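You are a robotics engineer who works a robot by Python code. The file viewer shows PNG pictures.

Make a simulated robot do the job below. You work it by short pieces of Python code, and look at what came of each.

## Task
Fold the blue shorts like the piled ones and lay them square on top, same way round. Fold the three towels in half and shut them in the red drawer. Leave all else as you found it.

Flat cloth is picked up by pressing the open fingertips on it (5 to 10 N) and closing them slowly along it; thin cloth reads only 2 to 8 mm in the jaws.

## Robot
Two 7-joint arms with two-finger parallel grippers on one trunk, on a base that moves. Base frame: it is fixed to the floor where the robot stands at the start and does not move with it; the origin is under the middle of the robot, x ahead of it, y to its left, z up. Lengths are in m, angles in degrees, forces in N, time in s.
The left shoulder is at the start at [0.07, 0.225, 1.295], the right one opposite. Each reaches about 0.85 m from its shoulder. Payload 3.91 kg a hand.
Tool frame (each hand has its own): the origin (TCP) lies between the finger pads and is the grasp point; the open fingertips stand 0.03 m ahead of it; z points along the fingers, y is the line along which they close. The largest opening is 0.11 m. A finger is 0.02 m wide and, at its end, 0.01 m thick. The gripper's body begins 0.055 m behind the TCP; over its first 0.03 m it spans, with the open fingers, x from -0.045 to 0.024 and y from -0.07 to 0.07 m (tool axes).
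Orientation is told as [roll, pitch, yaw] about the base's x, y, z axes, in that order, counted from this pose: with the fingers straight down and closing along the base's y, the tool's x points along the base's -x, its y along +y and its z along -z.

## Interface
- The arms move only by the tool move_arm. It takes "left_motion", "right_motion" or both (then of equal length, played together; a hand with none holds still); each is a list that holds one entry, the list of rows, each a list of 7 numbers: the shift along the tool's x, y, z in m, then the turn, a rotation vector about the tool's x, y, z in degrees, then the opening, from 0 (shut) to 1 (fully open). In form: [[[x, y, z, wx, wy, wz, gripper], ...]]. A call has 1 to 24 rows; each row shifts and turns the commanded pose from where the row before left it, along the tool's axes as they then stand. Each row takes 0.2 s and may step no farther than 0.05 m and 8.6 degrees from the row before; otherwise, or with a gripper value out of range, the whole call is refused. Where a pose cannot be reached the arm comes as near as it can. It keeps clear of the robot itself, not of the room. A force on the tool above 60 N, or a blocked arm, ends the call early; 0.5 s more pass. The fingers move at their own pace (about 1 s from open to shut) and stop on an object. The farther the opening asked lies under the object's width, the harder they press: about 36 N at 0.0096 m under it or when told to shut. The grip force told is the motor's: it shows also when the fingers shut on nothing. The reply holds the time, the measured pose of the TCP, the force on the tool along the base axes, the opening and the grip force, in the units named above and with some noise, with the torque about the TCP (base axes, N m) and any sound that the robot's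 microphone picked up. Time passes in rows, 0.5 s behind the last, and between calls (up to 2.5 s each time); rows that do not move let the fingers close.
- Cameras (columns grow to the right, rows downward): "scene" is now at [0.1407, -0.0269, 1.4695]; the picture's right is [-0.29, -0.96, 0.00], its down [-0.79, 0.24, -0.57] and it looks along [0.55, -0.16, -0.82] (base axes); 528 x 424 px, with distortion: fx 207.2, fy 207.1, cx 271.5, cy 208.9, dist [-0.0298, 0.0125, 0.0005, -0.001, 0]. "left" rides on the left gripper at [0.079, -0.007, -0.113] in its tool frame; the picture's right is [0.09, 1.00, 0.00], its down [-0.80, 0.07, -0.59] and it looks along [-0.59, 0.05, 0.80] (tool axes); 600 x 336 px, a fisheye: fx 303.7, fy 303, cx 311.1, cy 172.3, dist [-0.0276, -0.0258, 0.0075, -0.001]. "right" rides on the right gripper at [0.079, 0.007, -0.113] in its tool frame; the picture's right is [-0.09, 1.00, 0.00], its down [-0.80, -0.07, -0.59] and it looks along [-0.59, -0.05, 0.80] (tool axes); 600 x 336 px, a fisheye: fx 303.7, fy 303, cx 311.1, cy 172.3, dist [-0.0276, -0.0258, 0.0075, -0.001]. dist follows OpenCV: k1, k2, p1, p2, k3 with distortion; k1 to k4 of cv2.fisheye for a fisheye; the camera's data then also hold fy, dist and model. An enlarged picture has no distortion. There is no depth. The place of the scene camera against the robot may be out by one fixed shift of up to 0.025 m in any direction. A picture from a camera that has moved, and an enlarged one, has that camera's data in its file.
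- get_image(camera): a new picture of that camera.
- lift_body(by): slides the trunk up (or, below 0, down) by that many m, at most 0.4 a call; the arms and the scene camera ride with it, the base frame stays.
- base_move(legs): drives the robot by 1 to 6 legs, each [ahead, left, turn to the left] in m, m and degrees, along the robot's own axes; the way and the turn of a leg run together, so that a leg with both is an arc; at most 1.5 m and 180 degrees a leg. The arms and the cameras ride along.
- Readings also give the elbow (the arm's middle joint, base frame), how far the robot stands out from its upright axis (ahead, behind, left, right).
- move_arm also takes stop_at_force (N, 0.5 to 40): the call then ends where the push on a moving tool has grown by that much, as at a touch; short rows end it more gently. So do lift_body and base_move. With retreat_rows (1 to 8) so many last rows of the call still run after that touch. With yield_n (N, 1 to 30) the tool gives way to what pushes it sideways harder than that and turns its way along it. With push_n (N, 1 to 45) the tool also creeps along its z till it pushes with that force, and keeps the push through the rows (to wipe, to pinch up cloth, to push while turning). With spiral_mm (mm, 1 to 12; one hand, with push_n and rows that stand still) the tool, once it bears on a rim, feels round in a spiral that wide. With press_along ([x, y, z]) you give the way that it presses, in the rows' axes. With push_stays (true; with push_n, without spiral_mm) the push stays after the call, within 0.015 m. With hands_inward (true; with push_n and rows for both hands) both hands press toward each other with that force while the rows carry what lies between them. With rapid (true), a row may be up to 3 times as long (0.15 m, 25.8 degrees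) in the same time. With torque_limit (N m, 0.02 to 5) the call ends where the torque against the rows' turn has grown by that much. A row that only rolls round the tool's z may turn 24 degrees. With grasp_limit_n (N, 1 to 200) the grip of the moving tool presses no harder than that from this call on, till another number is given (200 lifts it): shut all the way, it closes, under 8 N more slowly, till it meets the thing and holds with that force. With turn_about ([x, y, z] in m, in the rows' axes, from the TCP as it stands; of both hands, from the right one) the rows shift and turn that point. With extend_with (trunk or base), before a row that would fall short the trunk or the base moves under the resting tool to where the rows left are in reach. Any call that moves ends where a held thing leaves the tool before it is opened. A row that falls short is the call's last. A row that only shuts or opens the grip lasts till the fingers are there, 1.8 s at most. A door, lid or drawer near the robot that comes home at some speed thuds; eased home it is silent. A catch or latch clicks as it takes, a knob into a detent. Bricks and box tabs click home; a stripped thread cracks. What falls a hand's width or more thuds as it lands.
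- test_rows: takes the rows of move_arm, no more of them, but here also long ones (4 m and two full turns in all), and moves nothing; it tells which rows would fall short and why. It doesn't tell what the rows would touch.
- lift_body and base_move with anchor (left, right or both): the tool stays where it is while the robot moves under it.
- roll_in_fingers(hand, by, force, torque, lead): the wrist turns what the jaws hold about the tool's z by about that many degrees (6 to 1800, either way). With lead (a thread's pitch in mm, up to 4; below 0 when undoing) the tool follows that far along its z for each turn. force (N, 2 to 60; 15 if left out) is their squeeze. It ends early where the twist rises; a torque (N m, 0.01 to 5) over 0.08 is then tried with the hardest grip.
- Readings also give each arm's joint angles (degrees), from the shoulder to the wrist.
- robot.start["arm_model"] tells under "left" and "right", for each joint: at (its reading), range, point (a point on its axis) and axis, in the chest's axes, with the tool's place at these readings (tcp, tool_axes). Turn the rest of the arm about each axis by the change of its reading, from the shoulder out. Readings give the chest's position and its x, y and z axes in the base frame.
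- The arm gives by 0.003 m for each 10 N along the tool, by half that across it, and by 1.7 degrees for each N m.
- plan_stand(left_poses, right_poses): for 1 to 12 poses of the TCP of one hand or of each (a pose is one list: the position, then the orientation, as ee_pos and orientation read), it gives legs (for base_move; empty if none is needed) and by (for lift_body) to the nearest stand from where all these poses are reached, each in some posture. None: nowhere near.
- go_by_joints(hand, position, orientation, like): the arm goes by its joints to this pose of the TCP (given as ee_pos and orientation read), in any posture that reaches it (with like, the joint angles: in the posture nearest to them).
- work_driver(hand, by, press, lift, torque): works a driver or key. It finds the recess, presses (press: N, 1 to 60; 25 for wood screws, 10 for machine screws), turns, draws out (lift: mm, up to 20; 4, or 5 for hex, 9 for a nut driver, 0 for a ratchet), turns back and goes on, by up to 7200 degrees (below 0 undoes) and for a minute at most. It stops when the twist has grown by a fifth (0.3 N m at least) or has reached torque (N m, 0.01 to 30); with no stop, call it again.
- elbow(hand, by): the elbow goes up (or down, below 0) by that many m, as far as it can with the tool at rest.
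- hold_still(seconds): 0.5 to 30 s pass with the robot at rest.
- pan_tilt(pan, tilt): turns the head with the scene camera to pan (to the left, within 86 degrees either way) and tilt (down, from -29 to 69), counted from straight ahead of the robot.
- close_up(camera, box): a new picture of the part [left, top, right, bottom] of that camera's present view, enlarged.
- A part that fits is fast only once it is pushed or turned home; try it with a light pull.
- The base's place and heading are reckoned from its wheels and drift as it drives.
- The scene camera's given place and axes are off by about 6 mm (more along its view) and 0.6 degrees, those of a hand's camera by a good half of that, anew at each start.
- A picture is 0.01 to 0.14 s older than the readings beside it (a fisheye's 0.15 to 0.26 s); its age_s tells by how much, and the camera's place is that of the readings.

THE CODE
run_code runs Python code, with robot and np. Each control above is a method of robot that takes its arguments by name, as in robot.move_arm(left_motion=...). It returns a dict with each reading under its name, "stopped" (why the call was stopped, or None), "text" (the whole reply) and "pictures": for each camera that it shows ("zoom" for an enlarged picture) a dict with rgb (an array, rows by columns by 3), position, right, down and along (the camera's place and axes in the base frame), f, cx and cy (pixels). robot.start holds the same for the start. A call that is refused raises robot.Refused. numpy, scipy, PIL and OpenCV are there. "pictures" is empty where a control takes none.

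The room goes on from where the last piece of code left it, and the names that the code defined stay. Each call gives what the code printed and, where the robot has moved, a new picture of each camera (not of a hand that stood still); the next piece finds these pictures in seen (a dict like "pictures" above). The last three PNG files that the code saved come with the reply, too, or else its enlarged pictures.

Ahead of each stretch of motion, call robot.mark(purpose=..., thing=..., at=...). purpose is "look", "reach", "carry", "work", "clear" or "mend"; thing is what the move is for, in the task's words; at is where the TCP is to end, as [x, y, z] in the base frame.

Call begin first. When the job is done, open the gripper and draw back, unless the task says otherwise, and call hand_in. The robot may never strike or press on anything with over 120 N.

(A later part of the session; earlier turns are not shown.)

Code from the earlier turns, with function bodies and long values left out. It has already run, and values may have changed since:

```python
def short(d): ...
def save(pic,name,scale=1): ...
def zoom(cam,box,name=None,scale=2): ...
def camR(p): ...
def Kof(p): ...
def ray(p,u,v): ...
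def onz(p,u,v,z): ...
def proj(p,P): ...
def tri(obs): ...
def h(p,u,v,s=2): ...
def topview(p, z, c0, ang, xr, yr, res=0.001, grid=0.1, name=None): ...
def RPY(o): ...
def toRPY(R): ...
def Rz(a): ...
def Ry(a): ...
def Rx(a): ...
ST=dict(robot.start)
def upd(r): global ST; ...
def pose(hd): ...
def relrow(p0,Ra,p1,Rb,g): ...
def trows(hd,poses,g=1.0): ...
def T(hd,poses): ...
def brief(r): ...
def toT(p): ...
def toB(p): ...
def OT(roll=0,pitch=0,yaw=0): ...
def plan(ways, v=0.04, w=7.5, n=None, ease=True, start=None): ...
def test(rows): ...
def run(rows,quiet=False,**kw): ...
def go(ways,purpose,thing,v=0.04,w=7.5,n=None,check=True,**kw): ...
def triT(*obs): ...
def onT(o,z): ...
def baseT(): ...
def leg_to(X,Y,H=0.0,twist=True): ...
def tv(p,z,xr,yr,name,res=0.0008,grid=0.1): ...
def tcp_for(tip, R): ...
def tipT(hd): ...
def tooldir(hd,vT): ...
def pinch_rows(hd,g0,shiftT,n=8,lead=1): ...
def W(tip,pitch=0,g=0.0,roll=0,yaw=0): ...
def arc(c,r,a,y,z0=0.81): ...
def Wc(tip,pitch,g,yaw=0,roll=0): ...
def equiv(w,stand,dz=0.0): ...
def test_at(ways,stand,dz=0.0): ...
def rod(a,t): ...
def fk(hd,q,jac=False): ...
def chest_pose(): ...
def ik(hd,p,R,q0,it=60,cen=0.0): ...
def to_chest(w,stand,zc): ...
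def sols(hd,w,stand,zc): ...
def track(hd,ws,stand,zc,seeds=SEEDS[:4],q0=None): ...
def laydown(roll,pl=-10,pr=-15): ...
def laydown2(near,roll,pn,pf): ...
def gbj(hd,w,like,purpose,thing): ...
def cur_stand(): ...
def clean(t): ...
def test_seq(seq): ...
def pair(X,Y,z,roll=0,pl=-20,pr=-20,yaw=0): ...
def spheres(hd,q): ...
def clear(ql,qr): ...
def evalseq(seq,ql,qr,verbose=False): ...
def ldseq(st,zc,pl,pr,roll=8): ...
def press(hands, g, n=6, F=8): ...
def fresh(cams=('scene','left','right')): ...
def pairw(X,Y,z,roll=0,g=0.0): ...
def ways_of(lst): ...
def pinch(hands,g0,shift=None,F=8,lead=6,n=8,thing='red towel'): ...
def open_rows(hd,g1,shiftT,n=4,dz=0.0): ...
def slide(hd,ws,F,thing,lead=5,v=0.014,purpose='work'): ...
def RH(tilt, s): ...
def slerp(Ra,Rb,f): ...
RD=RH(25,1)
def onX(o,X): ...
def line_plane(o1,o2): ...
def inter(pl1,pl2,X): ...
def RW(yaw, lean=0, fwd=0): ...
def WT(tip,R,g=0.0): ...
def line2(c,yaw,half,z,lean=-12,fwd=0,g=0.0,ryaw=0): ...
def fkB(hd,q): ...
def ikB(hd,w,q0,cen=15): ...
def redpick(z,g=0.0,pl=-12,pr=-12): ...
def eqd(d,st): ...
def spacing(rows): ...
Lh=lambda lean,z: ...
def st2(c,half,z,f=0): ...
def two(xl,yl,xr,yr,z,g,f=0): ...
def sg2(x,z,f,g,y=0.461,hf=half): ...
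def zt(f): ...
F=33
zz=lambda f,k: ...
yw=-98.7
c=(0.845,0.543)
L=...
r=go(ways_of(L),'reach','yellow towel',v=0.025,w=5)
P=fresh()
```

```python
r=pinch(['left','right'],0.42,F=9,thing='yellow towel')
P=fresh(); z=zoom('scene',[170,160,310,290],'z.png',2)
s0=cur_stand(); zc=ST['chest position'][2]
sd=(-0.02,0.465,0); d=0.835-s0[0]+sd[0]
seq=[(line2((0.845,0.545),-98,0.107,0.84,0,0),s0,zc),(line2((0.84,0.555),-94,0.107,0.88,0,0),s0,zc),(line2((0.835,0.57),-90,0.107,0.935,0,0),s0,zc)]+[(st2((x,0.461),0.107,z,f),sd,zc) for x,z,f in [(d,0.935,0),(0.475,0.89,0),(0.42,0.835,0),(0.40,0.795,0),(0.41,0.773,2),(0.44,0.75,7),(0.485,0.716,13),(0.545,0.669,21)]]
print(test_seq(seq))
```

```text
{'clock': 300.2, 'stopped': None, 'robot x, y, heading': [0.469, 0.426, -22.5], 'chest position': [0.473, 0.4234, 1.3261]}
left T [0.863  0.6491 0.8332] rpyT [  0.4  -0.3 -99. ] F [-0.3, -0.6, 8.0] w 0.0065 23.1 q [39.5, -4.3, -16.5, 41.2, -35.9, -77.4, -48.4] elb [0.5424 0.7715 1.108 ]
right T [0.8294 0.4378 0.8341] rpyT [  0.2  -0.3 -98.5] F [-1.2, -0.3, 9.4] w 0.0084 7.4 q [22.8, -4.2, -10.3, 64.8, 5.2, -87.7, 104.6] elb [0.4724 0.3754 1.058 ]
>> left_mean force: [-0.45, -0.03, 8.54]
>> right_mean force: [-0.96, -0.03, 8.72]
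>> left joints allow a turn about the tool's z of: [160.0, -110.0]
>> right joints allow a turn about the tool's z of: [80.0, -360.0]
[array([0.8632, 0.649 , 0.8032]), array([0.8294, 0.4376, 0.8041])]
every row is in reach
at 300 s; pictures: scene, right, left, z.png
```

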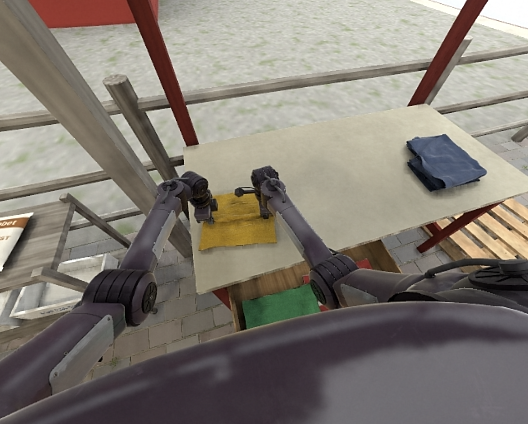

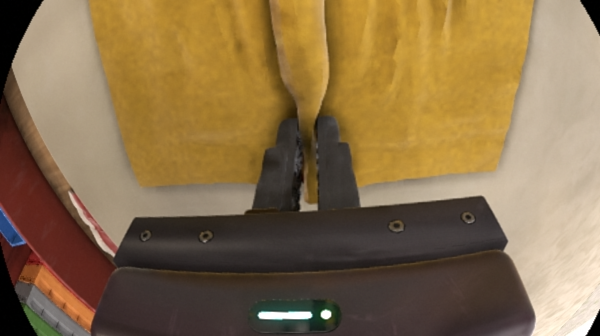

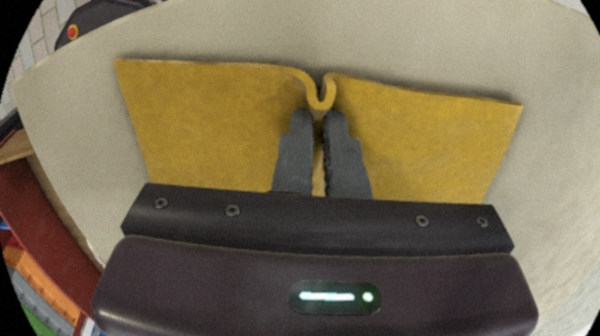

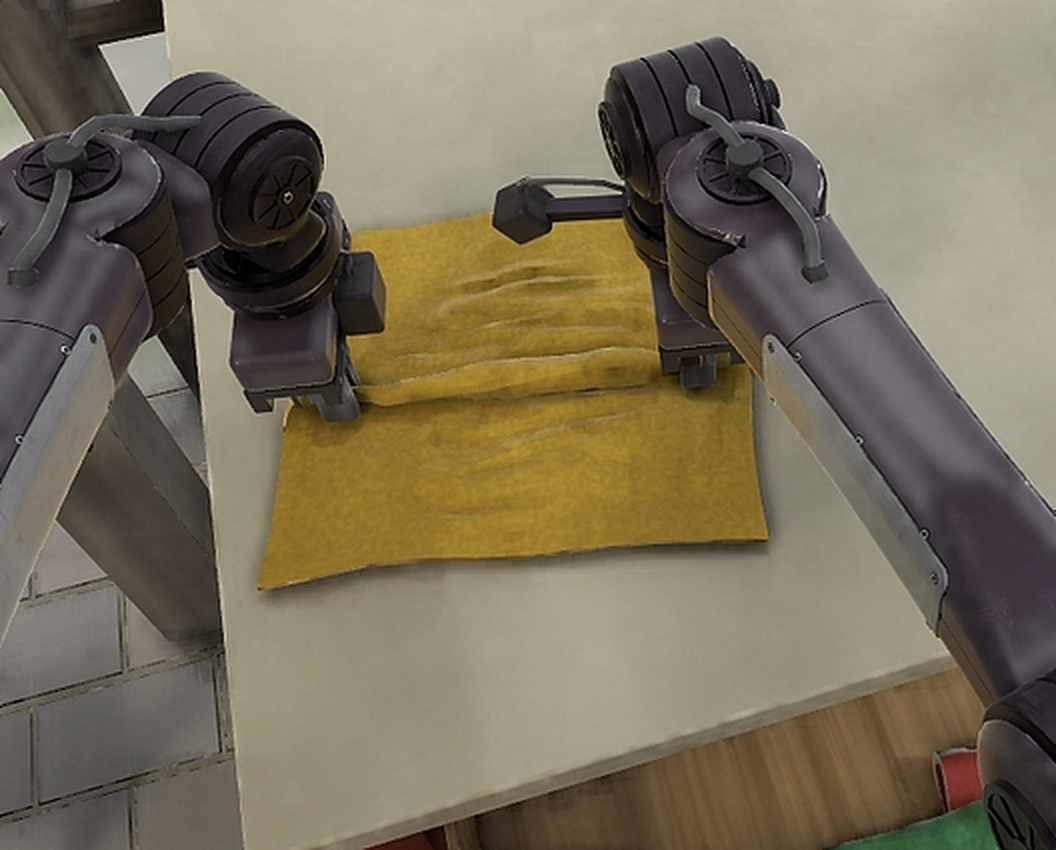

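```python
r=robot.get_image(camera='right'); print(r['text'][:1500]); print([k for k in r])
```

```text
taken
['stopped', 'text', 'taken', 'pictures']
at 300 s; pictures: none, as the robot has not moved
```

```python
L=[line2((0.846,0.5435),-98.8,0.107,0.83,0,0),line2((0.845,0.545),-98,0.107,0.87,0,0),line2((0.84,0.553),-95,0.107,0.91,0,0),line2((0.835,0.568),-90,0.107,0.937,0,0)]
rows=plan(ways_of(L),0.018,4); rows={k:[[0,0,0,0,0,0,0.0]]*3+v for k,v in rows.items()}
t=test(rows); print(t,spacing(rows))
if 'short' not in t:
    robot.mark(purpose='work',thing='yellow towel',at=[float(x) for x in L[-1]['right'][0]])
    r=run(rows)
P=fresh(); save(P['left'],'l.png',2); save(P['right'],'r.png',2); z=zoom('scene',[160,140,310,290],'z.png',2)
```

```text
every row is in reach [0.214 0.214 0.214 0.214 0.214 0.214 0.214 0.214 0.214 0.214 0.214 0.214 0.214]
{'clock': 304.2, 'stopped': None, 'robot x, y, heading': [0.469, 0.426, -22.5], 'chest position': [0.4748, 0.4226, 1.3262]}
left T [0.8335 0.6754 0.9629] rpyT [ -0.3  -0.2 -89.9] F [-1.0, -1.1, -0.8] w 0.0049 35.9 q [26.8, -7.5, -10.4, 79.2, -6.1, -107.0, -71.6] elb [0.489  0.7566 1.07  ]
right T [0.8353 0.4603 0.9638] rpyT [ -0.3   0.4 -90.3] F [1.8, 1.5, -0.6] w 0.0043 35.8 q [26.7, -5.3, -12.3, 80.1, 4.3, -107.2, 99.7] elb [0.4907 0.3809 1.069 ]
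>> left joints allow a turn about the tool's z of: [60.0, -40.0]
>> right joints allow a turn about the tool's z of: [120.0, -80.0]
at 305 s; pictures: scene, right, left, l.png, r.png, z.png
```

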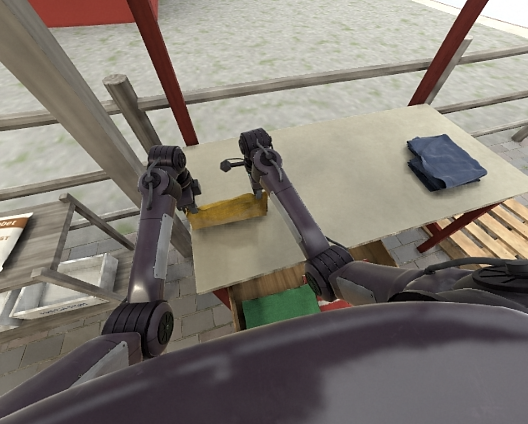

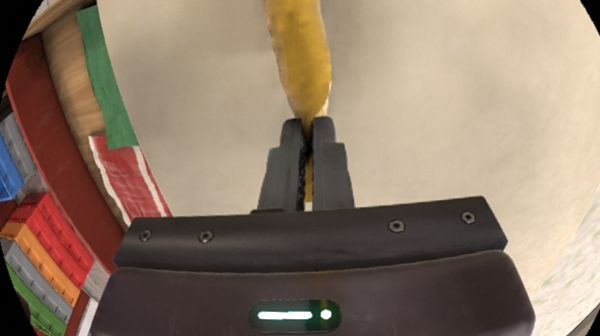

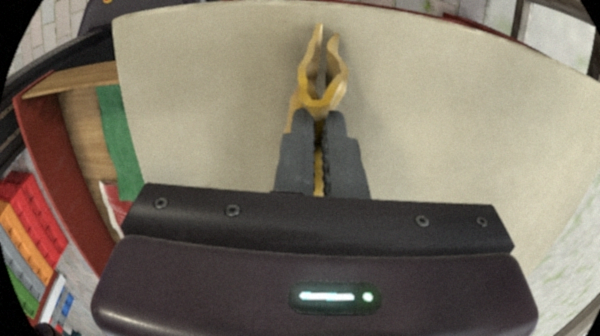

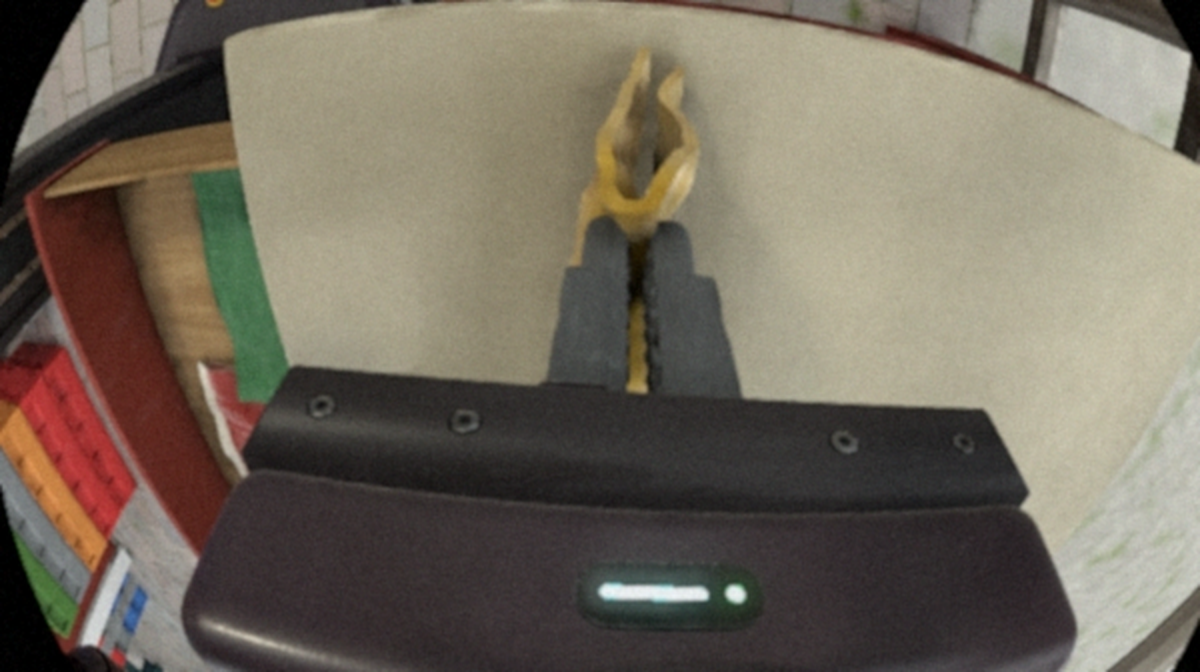

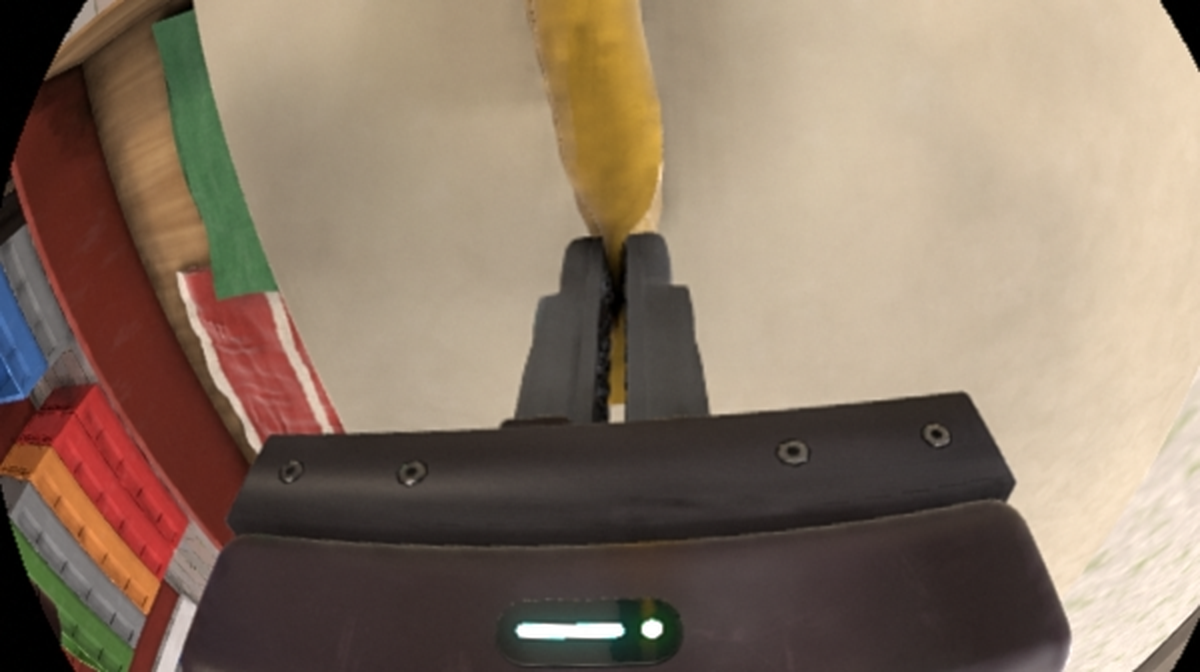

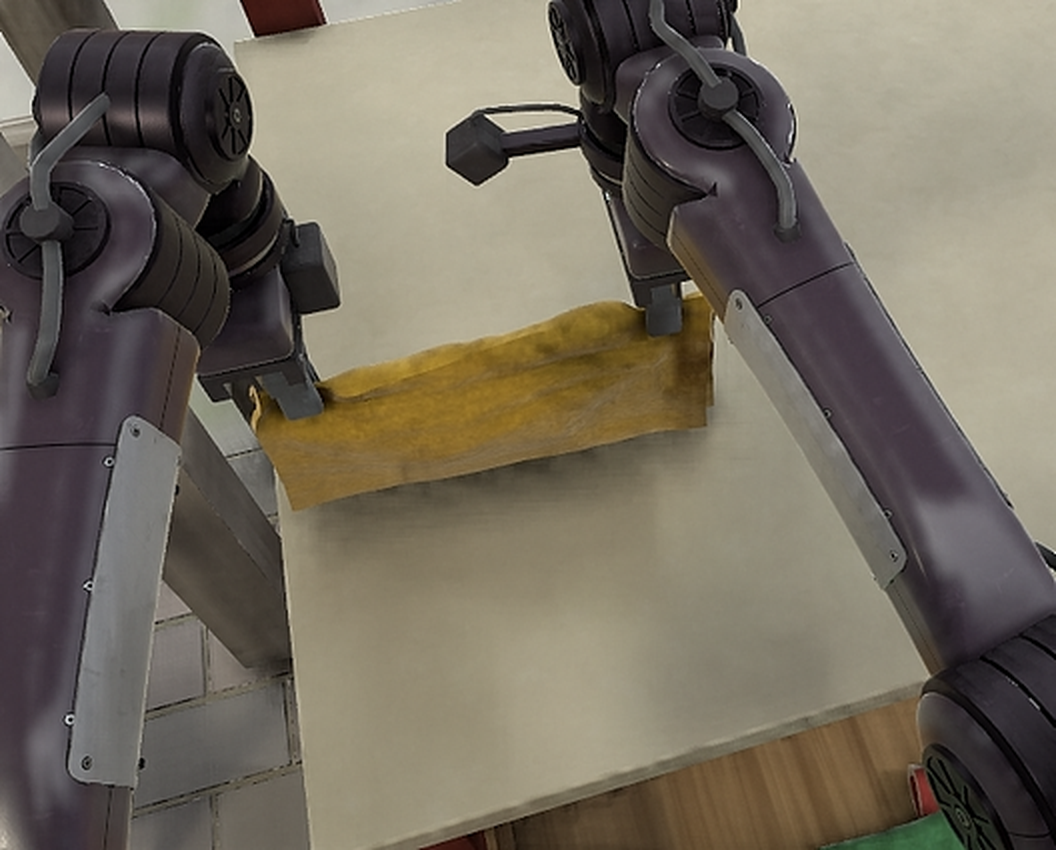

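```python
robot.mark(purpose='carry',thing='yellow towel',at=[float(x) for x in toB([0.55,0.18,0.96])])
r=upd(robot.base_move(legs=[leg_to(-0.012,0.192,0)])); brief(r); print(cur_stand())
P=fresh()
tv(P['right'],0.65,(0.25,0.7),(-0.05,0.45),'tr.png',res=0.0005,grid=0.05)
tv(P['left'],0.65,(0.25,0.7),(-0.05,0.45),'tl.png',res=0.0005,grid=0.05)
tv(P['scene'],0.65,(0.2,0.75),(-0.05,0.7),'ts.png',res=0.0007,grid=0.05)
```

```text
{'clock': 308.6, 'stopped': None, 'robot x, y, heading': [0.0647, 0.1792, -22.7], 'chest position': [0.0683, 0.1767, 1.3262]}
left T [0.5543 0.2901 0.9629] rpyT [ -0.3   0.1 -90. ] F [-2.3, 0.2, -0.9] w 0.0049 36.2 q [26.9, -7.4, -10.8, 79.0, -6.1, -107.0, -71.4] elb [0.2101 0.3725 1.07  ]
right T [0.5561 0.0753 0.9636] rpyT [ -0.4   0.1 -90. ] F [1.7, -1.8, 1.3] w 0.0043 35.5 q [26.9, -5.2, -12.5, 79.8, 4.1, -107.4, 99.6] elb [ 0.2118 -0.0032  1.069 ]
(np.float64(-0.009798247184440877), np.float64(0.19027013520811037), 0.10000000000000142)
at 310 s; pictures: scene, right, left, tr.png, tl.png, ts.png
```

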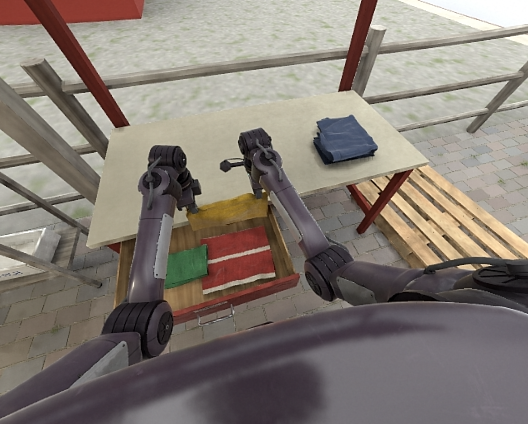

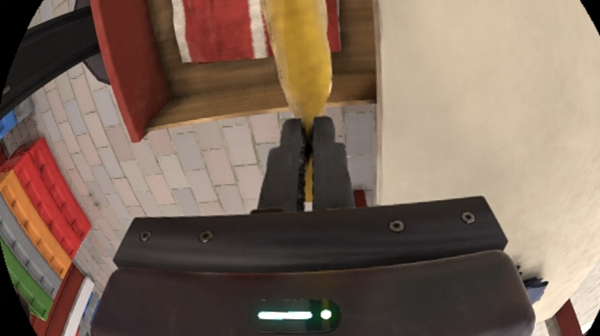

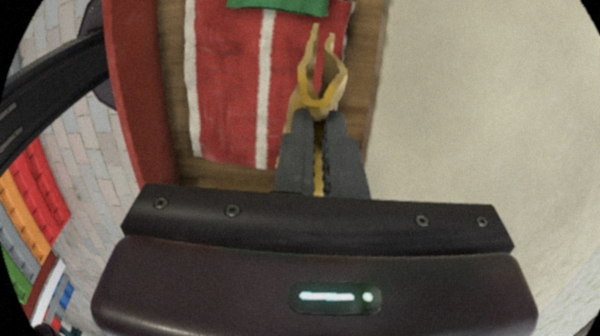

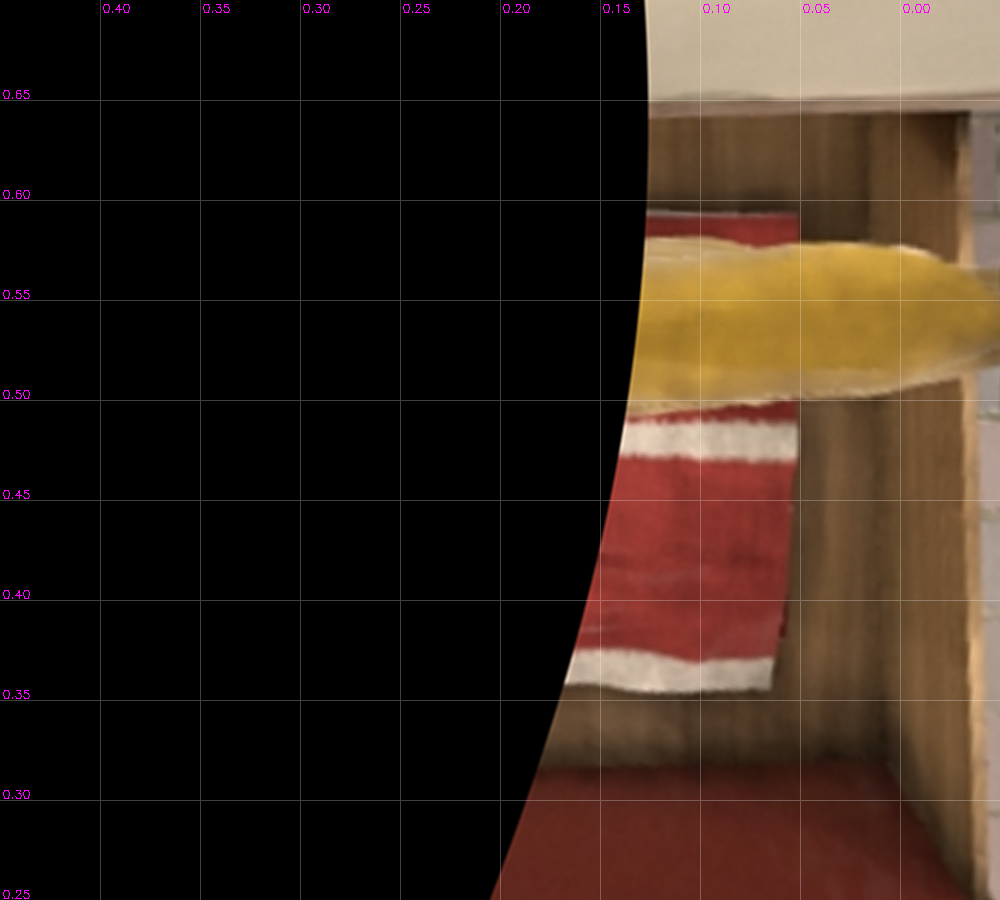

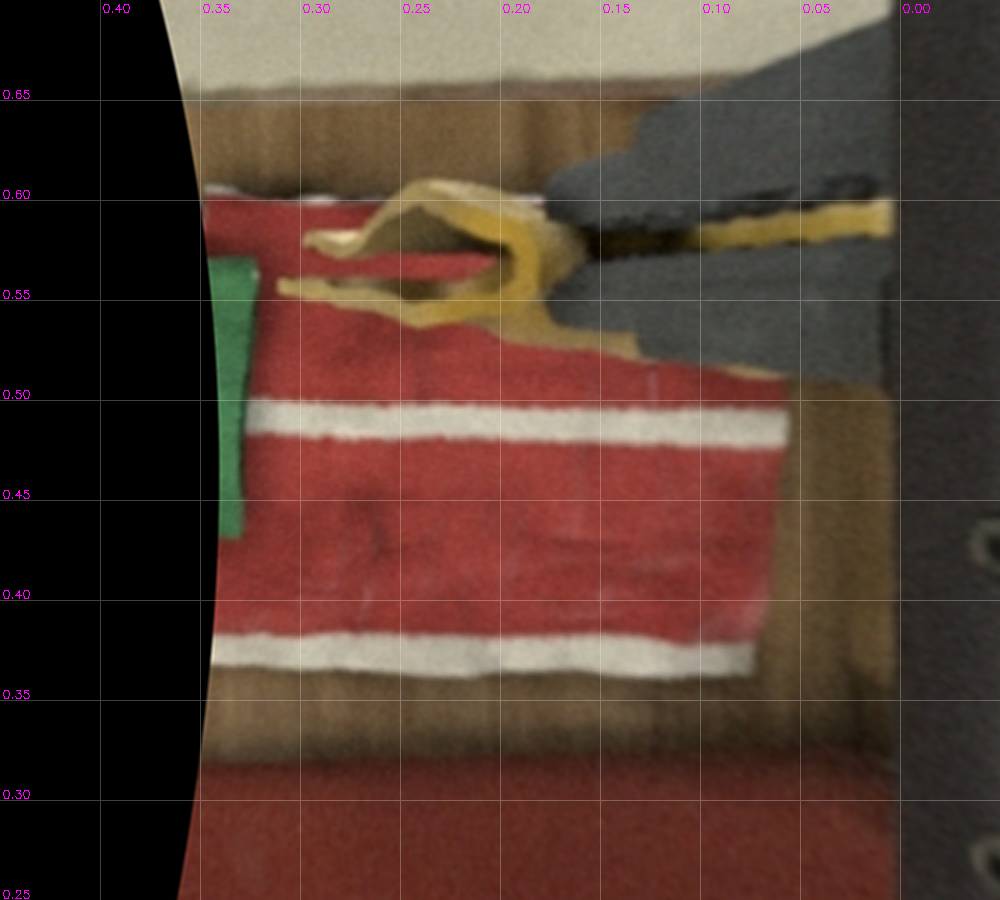

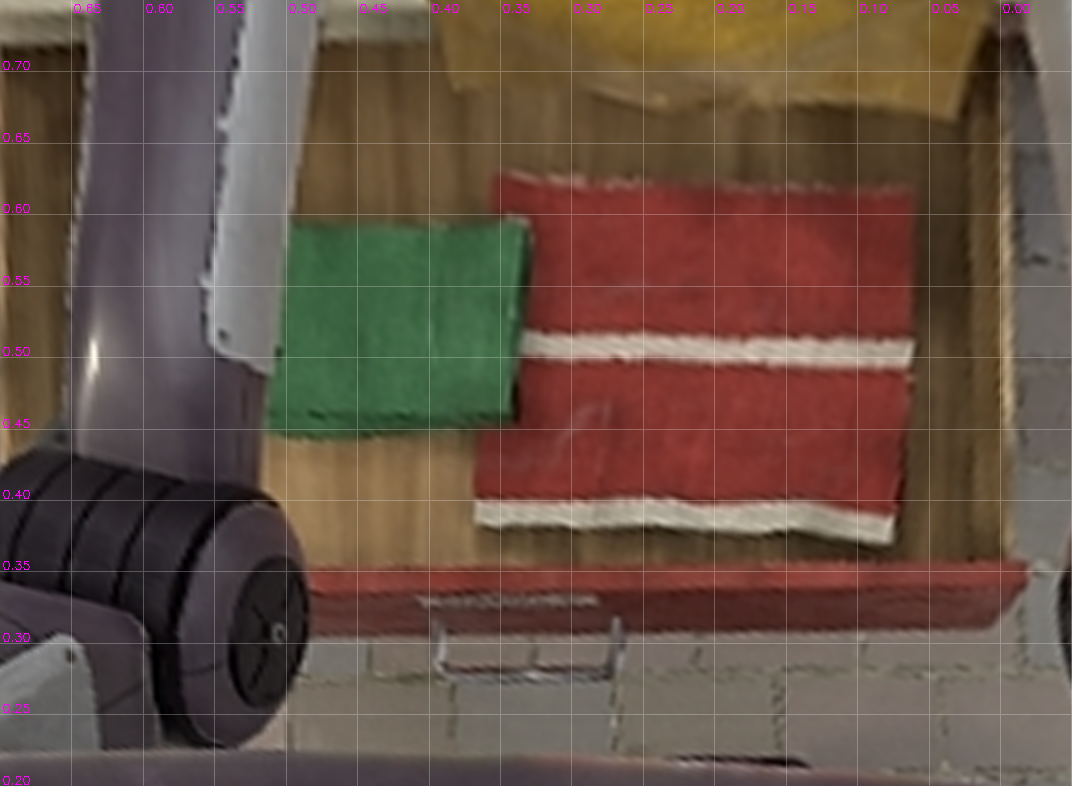

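```python
half=0.1074
path=[(0.49,0.89,0),(0.43,0.832,0),(0.402,0.793,0),(0.411,0.771,2),(0.445,0.748,7),(0.488,0.714,13),(0.524,0.683,18),(0.546,0.666,21)]
L=[st2((x,0.181),half,z,f) for x,z,f in path]
rows=plan(ways_of(L),0.018,5); print(len(rows['left']),test(rows))
r=go(ways_of(L),'carry','yellow towel',v=0.018,w=5)
print(tipT('left'),tipT('right'))
P=fresh(); save(P['left'],'l.png',2); save(P['right'],'r.png',2); z=zoom('scene',[170,200,310,320],'z.png',2)
```

```text
25 every row is in reach
{'clock': 316.6, 'stopped': None, 'robot x, y, heading': [0.0646, 0.1792, -22.7], 'chest position': [0.0675, 0.1773, 1.3265]}
left T [0.5358 0.2895 0.6935] rpyT [ 20.7  -0.1 -90. ] F [-2.1, 0.1, 1.8] w 0.0046 36.0 q [19.3, 0.4, -29.2, 46.7, 0.4, -45.0, -61.2] elb [0.1738 0.4072 1.049 ]
right T [0.5353 0.0744 0.6941] rpyT [ 20.9   0.  -89.9] F [-0.2, 0.8, 1.5] w 0.0043 36.3 q [15.9, -2.8, -18.6, 48.9, 6.1, -44.7, 104.1] elb [ 0.1596 -0.0132  1.044 ]
>> left joints allow a turn about the tool's z of: [240.0, -40.0]
>> right joints allow a turn about the tool's z of: [20.0, -360.0]
[0.5464 0.2895 0.6654] [0.546  0.0744 0.6661]
at 317 s; pictures: scene, right, left, l.png, r.png, z.png
```

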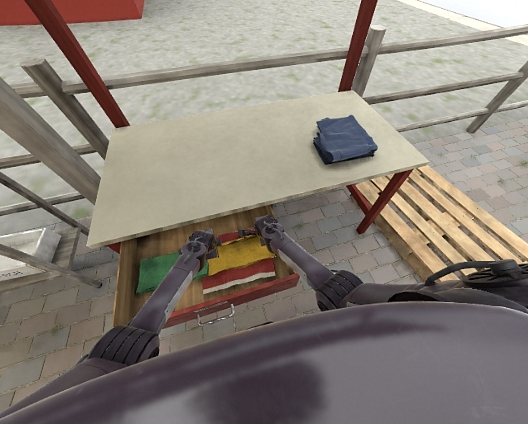

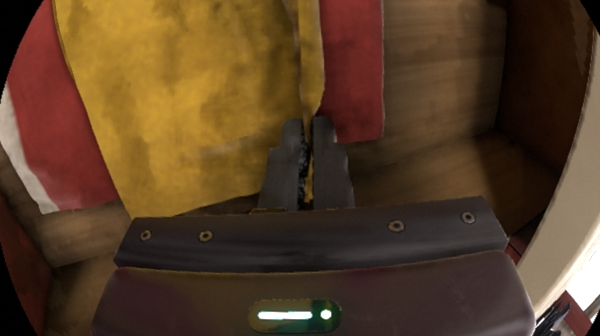

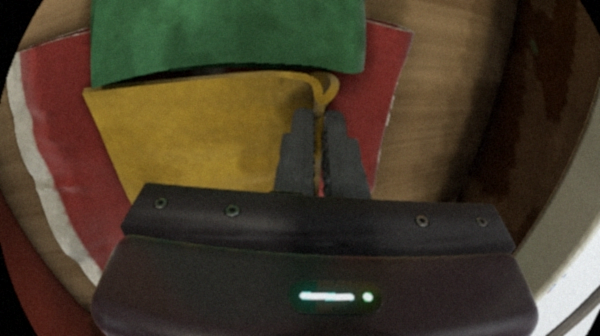

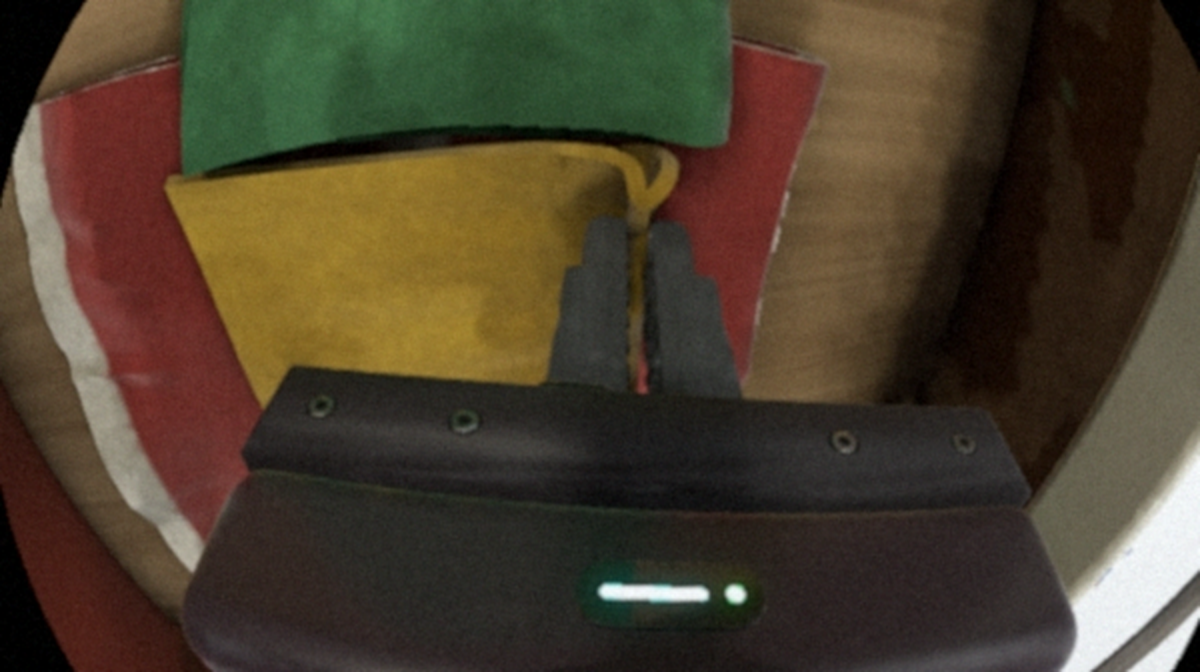

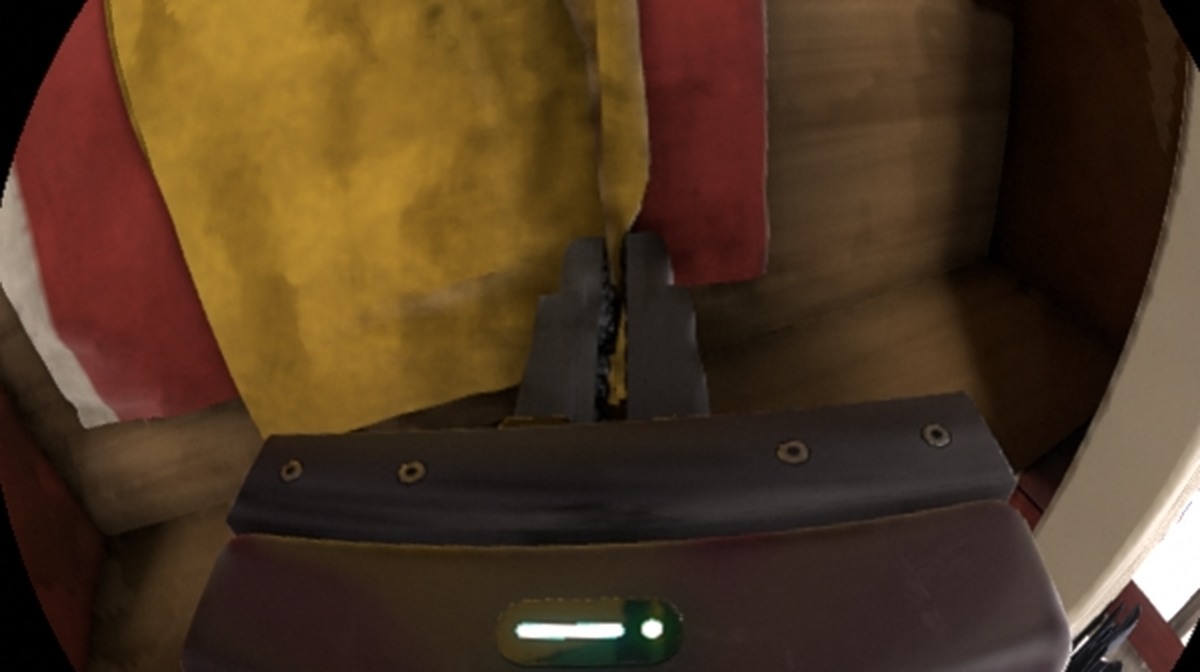

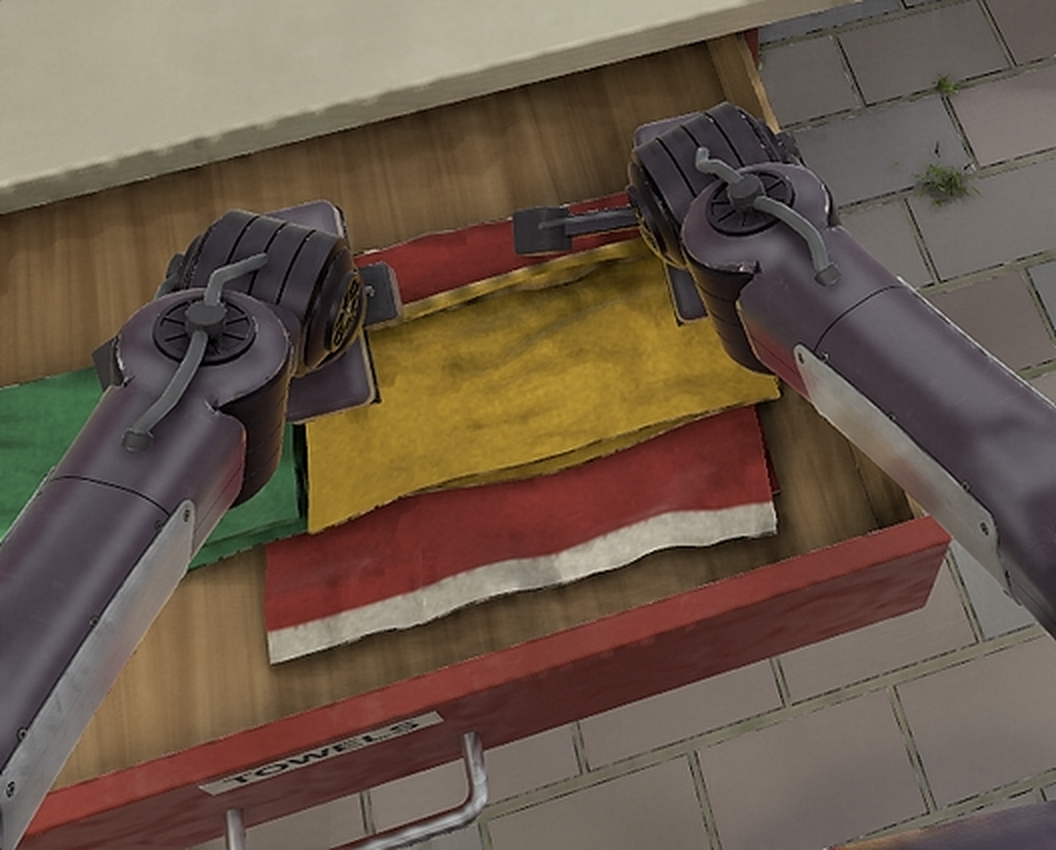

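```python
def sg3(x,z,f,g,y=0.182): return line2((x,y),-90,0.1074,z,0,f,g)
robot.mark(purpose='clear',thing='yellow towel',at=[float(x) for x in toB([0.52,0.182,0.83])])
rows=plan(ways_of([sg3(0.548,0.670,21,0.2)]),0.018,5,n=3)
rows={k:v+[[0,0,0,0,0,0,0.2]]*2 for k,v in rows.items()}
r=run(rows,quiet=True)
L=[sg3(0.562,0.677,21,0.2),sg3(0.566,0.70,21,0.2),sg3(0.555,0.75,21,0.2),sg3(0.51,0.805,23,0.2)]
r=go(ways_of(L),'clear','yellow towel',v=0.025,w=5)
P=fresh(); save(P['left'],'l.png',2); save(P['right'],'r.png',2); z=zoom('scene',[170,200,310,320],'z.png',2)
print(np.round(RD,2)); print(np.round(RW(-90,0,65),2))
```

```text
{'clock': 320.0, 'stopped': None, 'robot x, y, heading': [0.0647, 0.1792, -22.7], 'chest position': [0.0667, 0.1776, 1.3263]}
left T [0.4976 0.2899 0.8332] rpyT [ 22.8   0.1 -90. ] F [0.2, -1.1, -0.1] w 0.0216 0.1 q [5.0, 9.4, -28.9, 89.7, 2.2, -69.6, -61.9] elb [0.1007 0.4545 1.032 ]
right T [0.4981 0.0747 0.8329] rpyT [ 22.7   0.  -90.3] F [-0.9, 0.2, 0.7] w 0.0224 0.0 q [1.7, 5.0, -23.6, 90.5, 11.7, -68.8, 103.2] elb [ 0.0866 -0.0537  1.028 ]
>> left joints allow a turn about the tool's z of: [250.0, -70.0]
>> right joints allow a turn about the tool's z of: [50.0, -360.0]
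[[ 0.39  0.39  0.84]
 [ 0.92 -0.16 -0.35]
 [ 0.    0.91 -0.42]]
[[ 0.39  0.39  0.84]
 [ 0.92 -0.16 -0.35]
 [-0.    0.91 -0.42]]
at 320 s; pictures: scene, right, left, l.png, r.png, z.png
```

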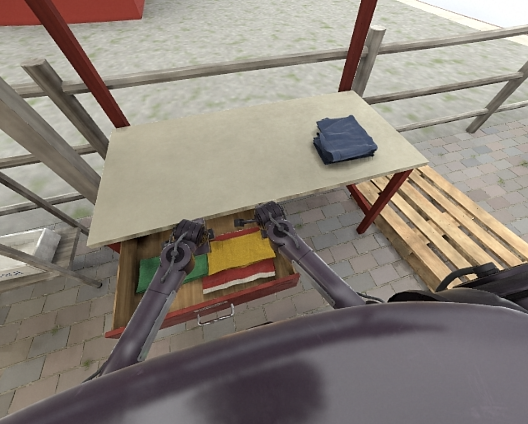

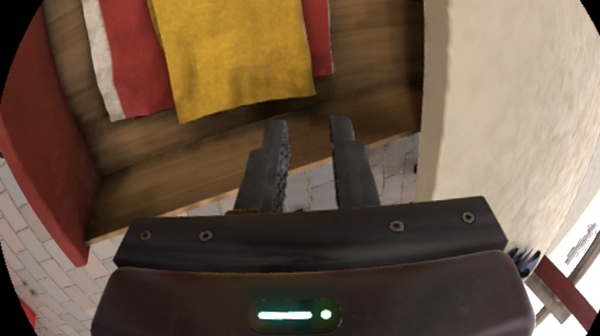

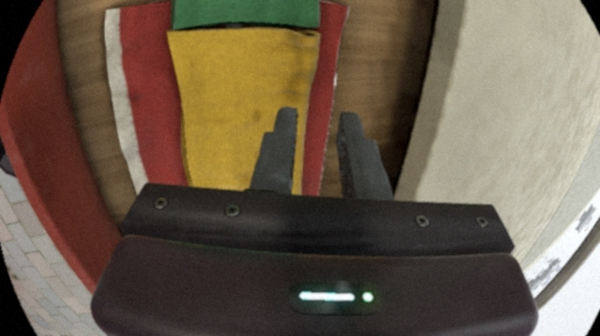

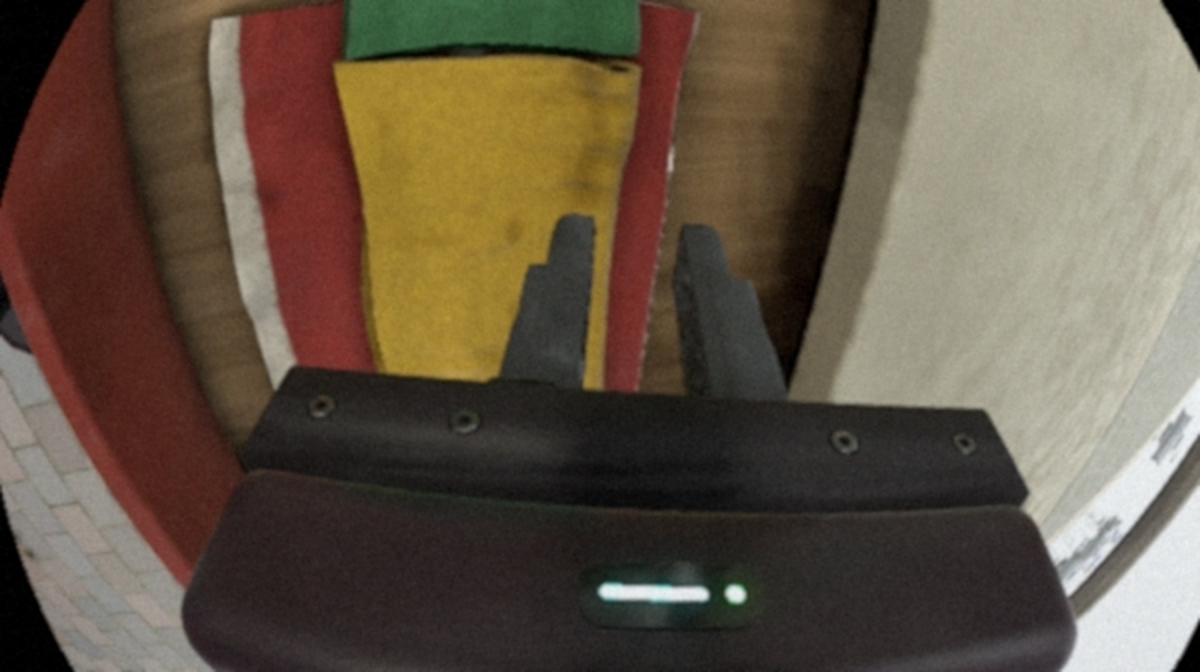

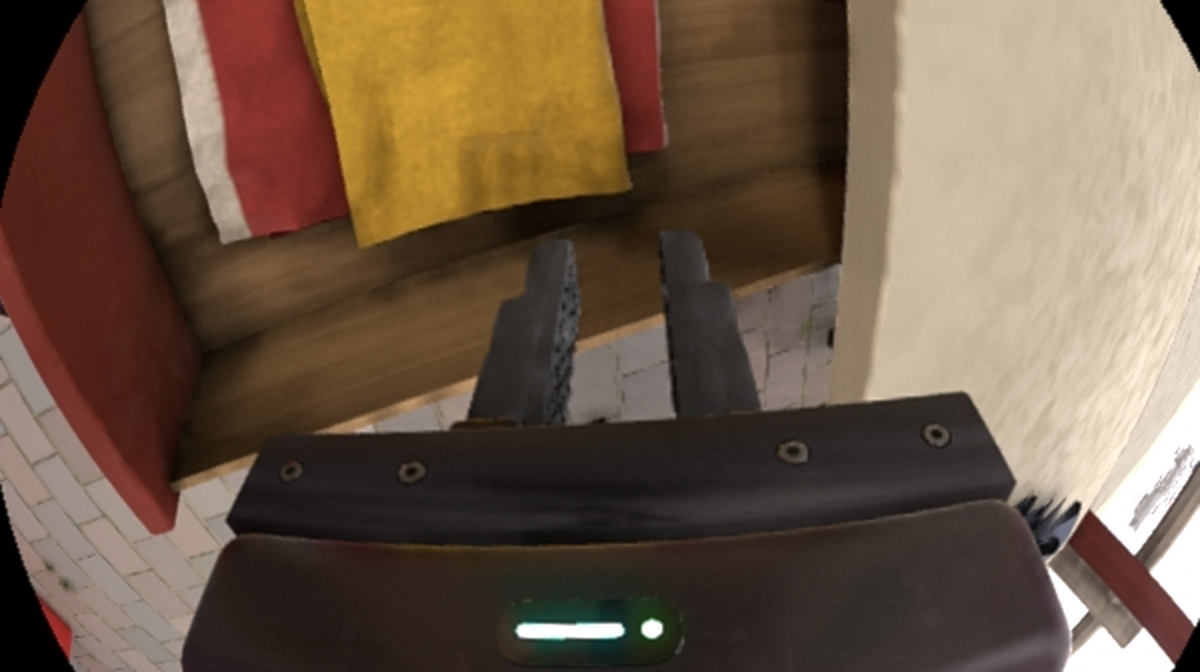

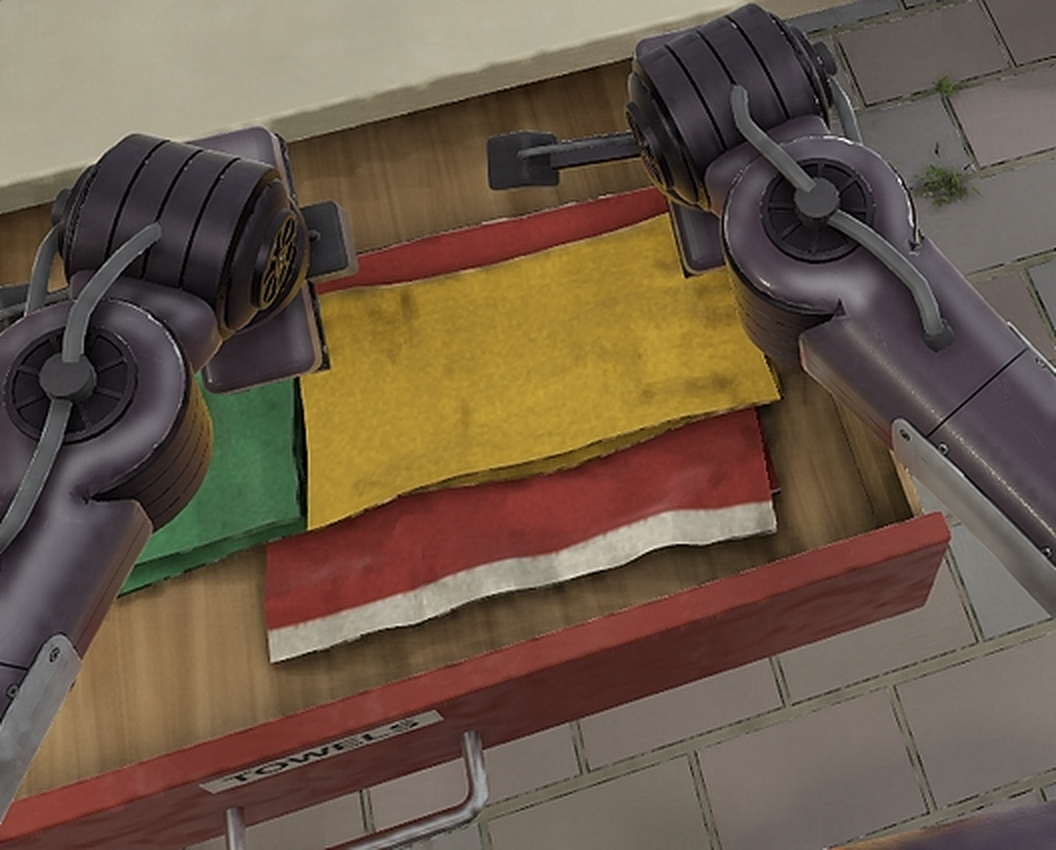

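```python
zs=zoom('scene',[185,290,265,335],'zh.png',2); print(zs['rgb'].shape)
s0=cur_stand(); zc=ST['chest position'][2]
def TC(p,f,g=0.0): return (toB(p),RW(-90,0,f),g)
def one(w): return {'left':w}
for nm,seq in {
 'handle f45':[one(WT([0.36,0.31,0.81],RW(-90,0,30))),one(WT([0.235,0.32,0.77],RW(-90,0,40))),one(TC([0.215,0.32,0.72],45)),one(TC([0.25,0.32,0.69],45)),one(TC([0.35,0.32,0.69],50)),one(TC([0.48,0.32,0.69],58)),one(TC([0.61,0.32,0.69],65))],
 'handle f25':[one(WT([0.36,0.31,0.81],RW(-90,0,24))),one(WT([0.25,0.32,0.77],RW(-90,0,25))),one(TC([0.25,0.32,0.695],25)),one(TC([0.35,0.32,0.69],40)),one(TC([0.48,0.32,0.69],55)),one(TC([0.61,0.32,0.69],65))],
 'front':[one(WT([0.36,0.31,0.81],RW(-90,0,26))),one(WT([0.265,0.32,0.77],RW(-90,0,32))),one(WT([0.265,0.32,0.72],RW(-90,0,35))),one(WT([0.38,0.32,0.718],RW(-90,0,48))),one(WT([0.5,0.32,0.716],RW(-90,0,62))),one(WT([0.65,0.32,0.715],RW(-90,0,66)))],
 }.items():
    print(nm,test_seq([(w,s0,zc) for w in seq]))
```

```text
(425, 528, 3)
handle f45 left hand would fall short: row 7 (row 7: the arm is stretched; short by 0.03 m and 2.0 degrees; the last pose is in reach with the trunk moved by -0.1 m)
handle f25 left hand would fall short: row 6 (row 6: the arm is stretched; short by 0.03 m and 2.0 degrees; the last pose is in reach with the trunk moved by -0.1 m)
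front every row is in reach
at 320 s; pictures: scene, zh.png
```

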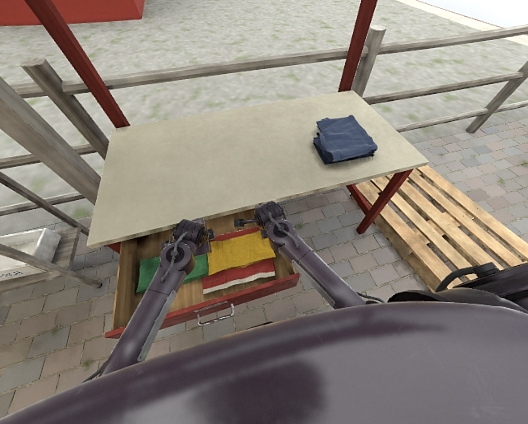

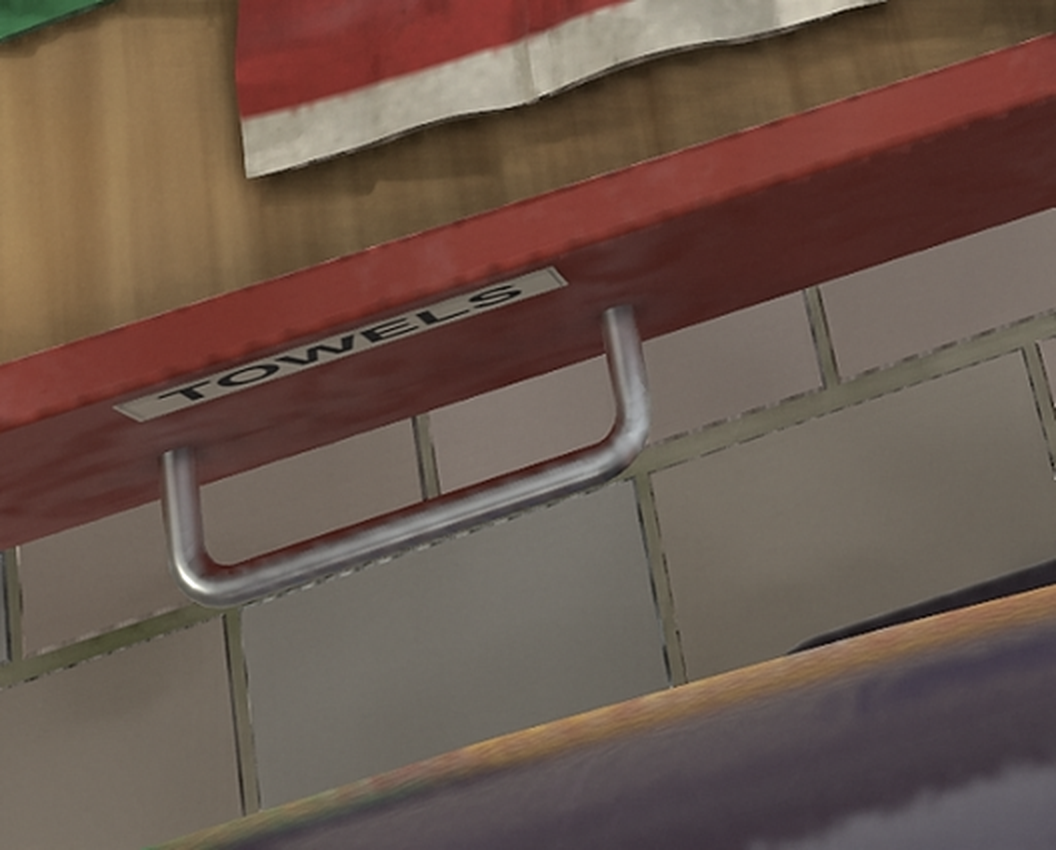

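```python
for u,v in [(178,452),(620,308),(420,518)]: print(onT(h(zs,u,v,2),0.683))
Lw=[WT([0.36,0.308,0.81],RW(-90,0,26),0.05),WT([0.272,0.32,0.785],RW(-90,0,31),0),WT([0.262,0.32,0.745],RW(-90,0,34),0),WT([0.272,0.32,0.72],RW(-90,0,36),0)]
Rw=[WT([0.45,0.04,0.815],RW(-90,0,21),0.6),WT([0.42,0.01,0.82],RW(-90,0,20),0.9),WT([0.41,0.0,0.82],RW(-90,0,20),1.0),WT([0.405,-0.005,0.82],RW(-90,0,20),1.0)]
r=go({'right':Rw,'left':Lw},'reach','red drawer',v=0.035,w=6)
P=fresh(); save(P['left'],'l.png',2); z=zoom('scene',[150,220,310,350],'z.png',2)
```

```text
[0.3069 0.3832 0.683 ]
[0.3084 0.2617 0.683 ]
[0.2722 0.3224 0.683 ]
{'clock': 322.7, 'stopped': None, 'robot x, y, heading': [0.0647, 0.1792, -22.7], 'chest position': [0.0648, 0.1786, 1.3261]}
left T [0.2555 0.32   0.7437] rpyT [ 36.1  -0.1 -90. ] F [-1.0, 1.8, 2.0] w 0.0 27.3 q [-15.5, 35.2, -65.6, 99.5, 45.3, -37.2, -55.8] elb [-0.0031  0.5725  1.078 ]
right T [ 0.3956 -0.0053  0.848 ] rpyT [ 20.4  -0.2 -89.7] F [-0.3, 0.1, 1.2] w 0.1094 0.2 q [-20.6, 6.1, -8.5, 112.4, 3.7, -70.9, 96.7] elb [-0.0271 -0.0645  1.04  ]
>> left joints allow a turn about the tool's z of: [180.0, -210.0]
>> right joints allow a turn about the tool's z of: [60.0, -360.0]
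at 323 s; pictures: scene, right, left, l.png, z.png
```

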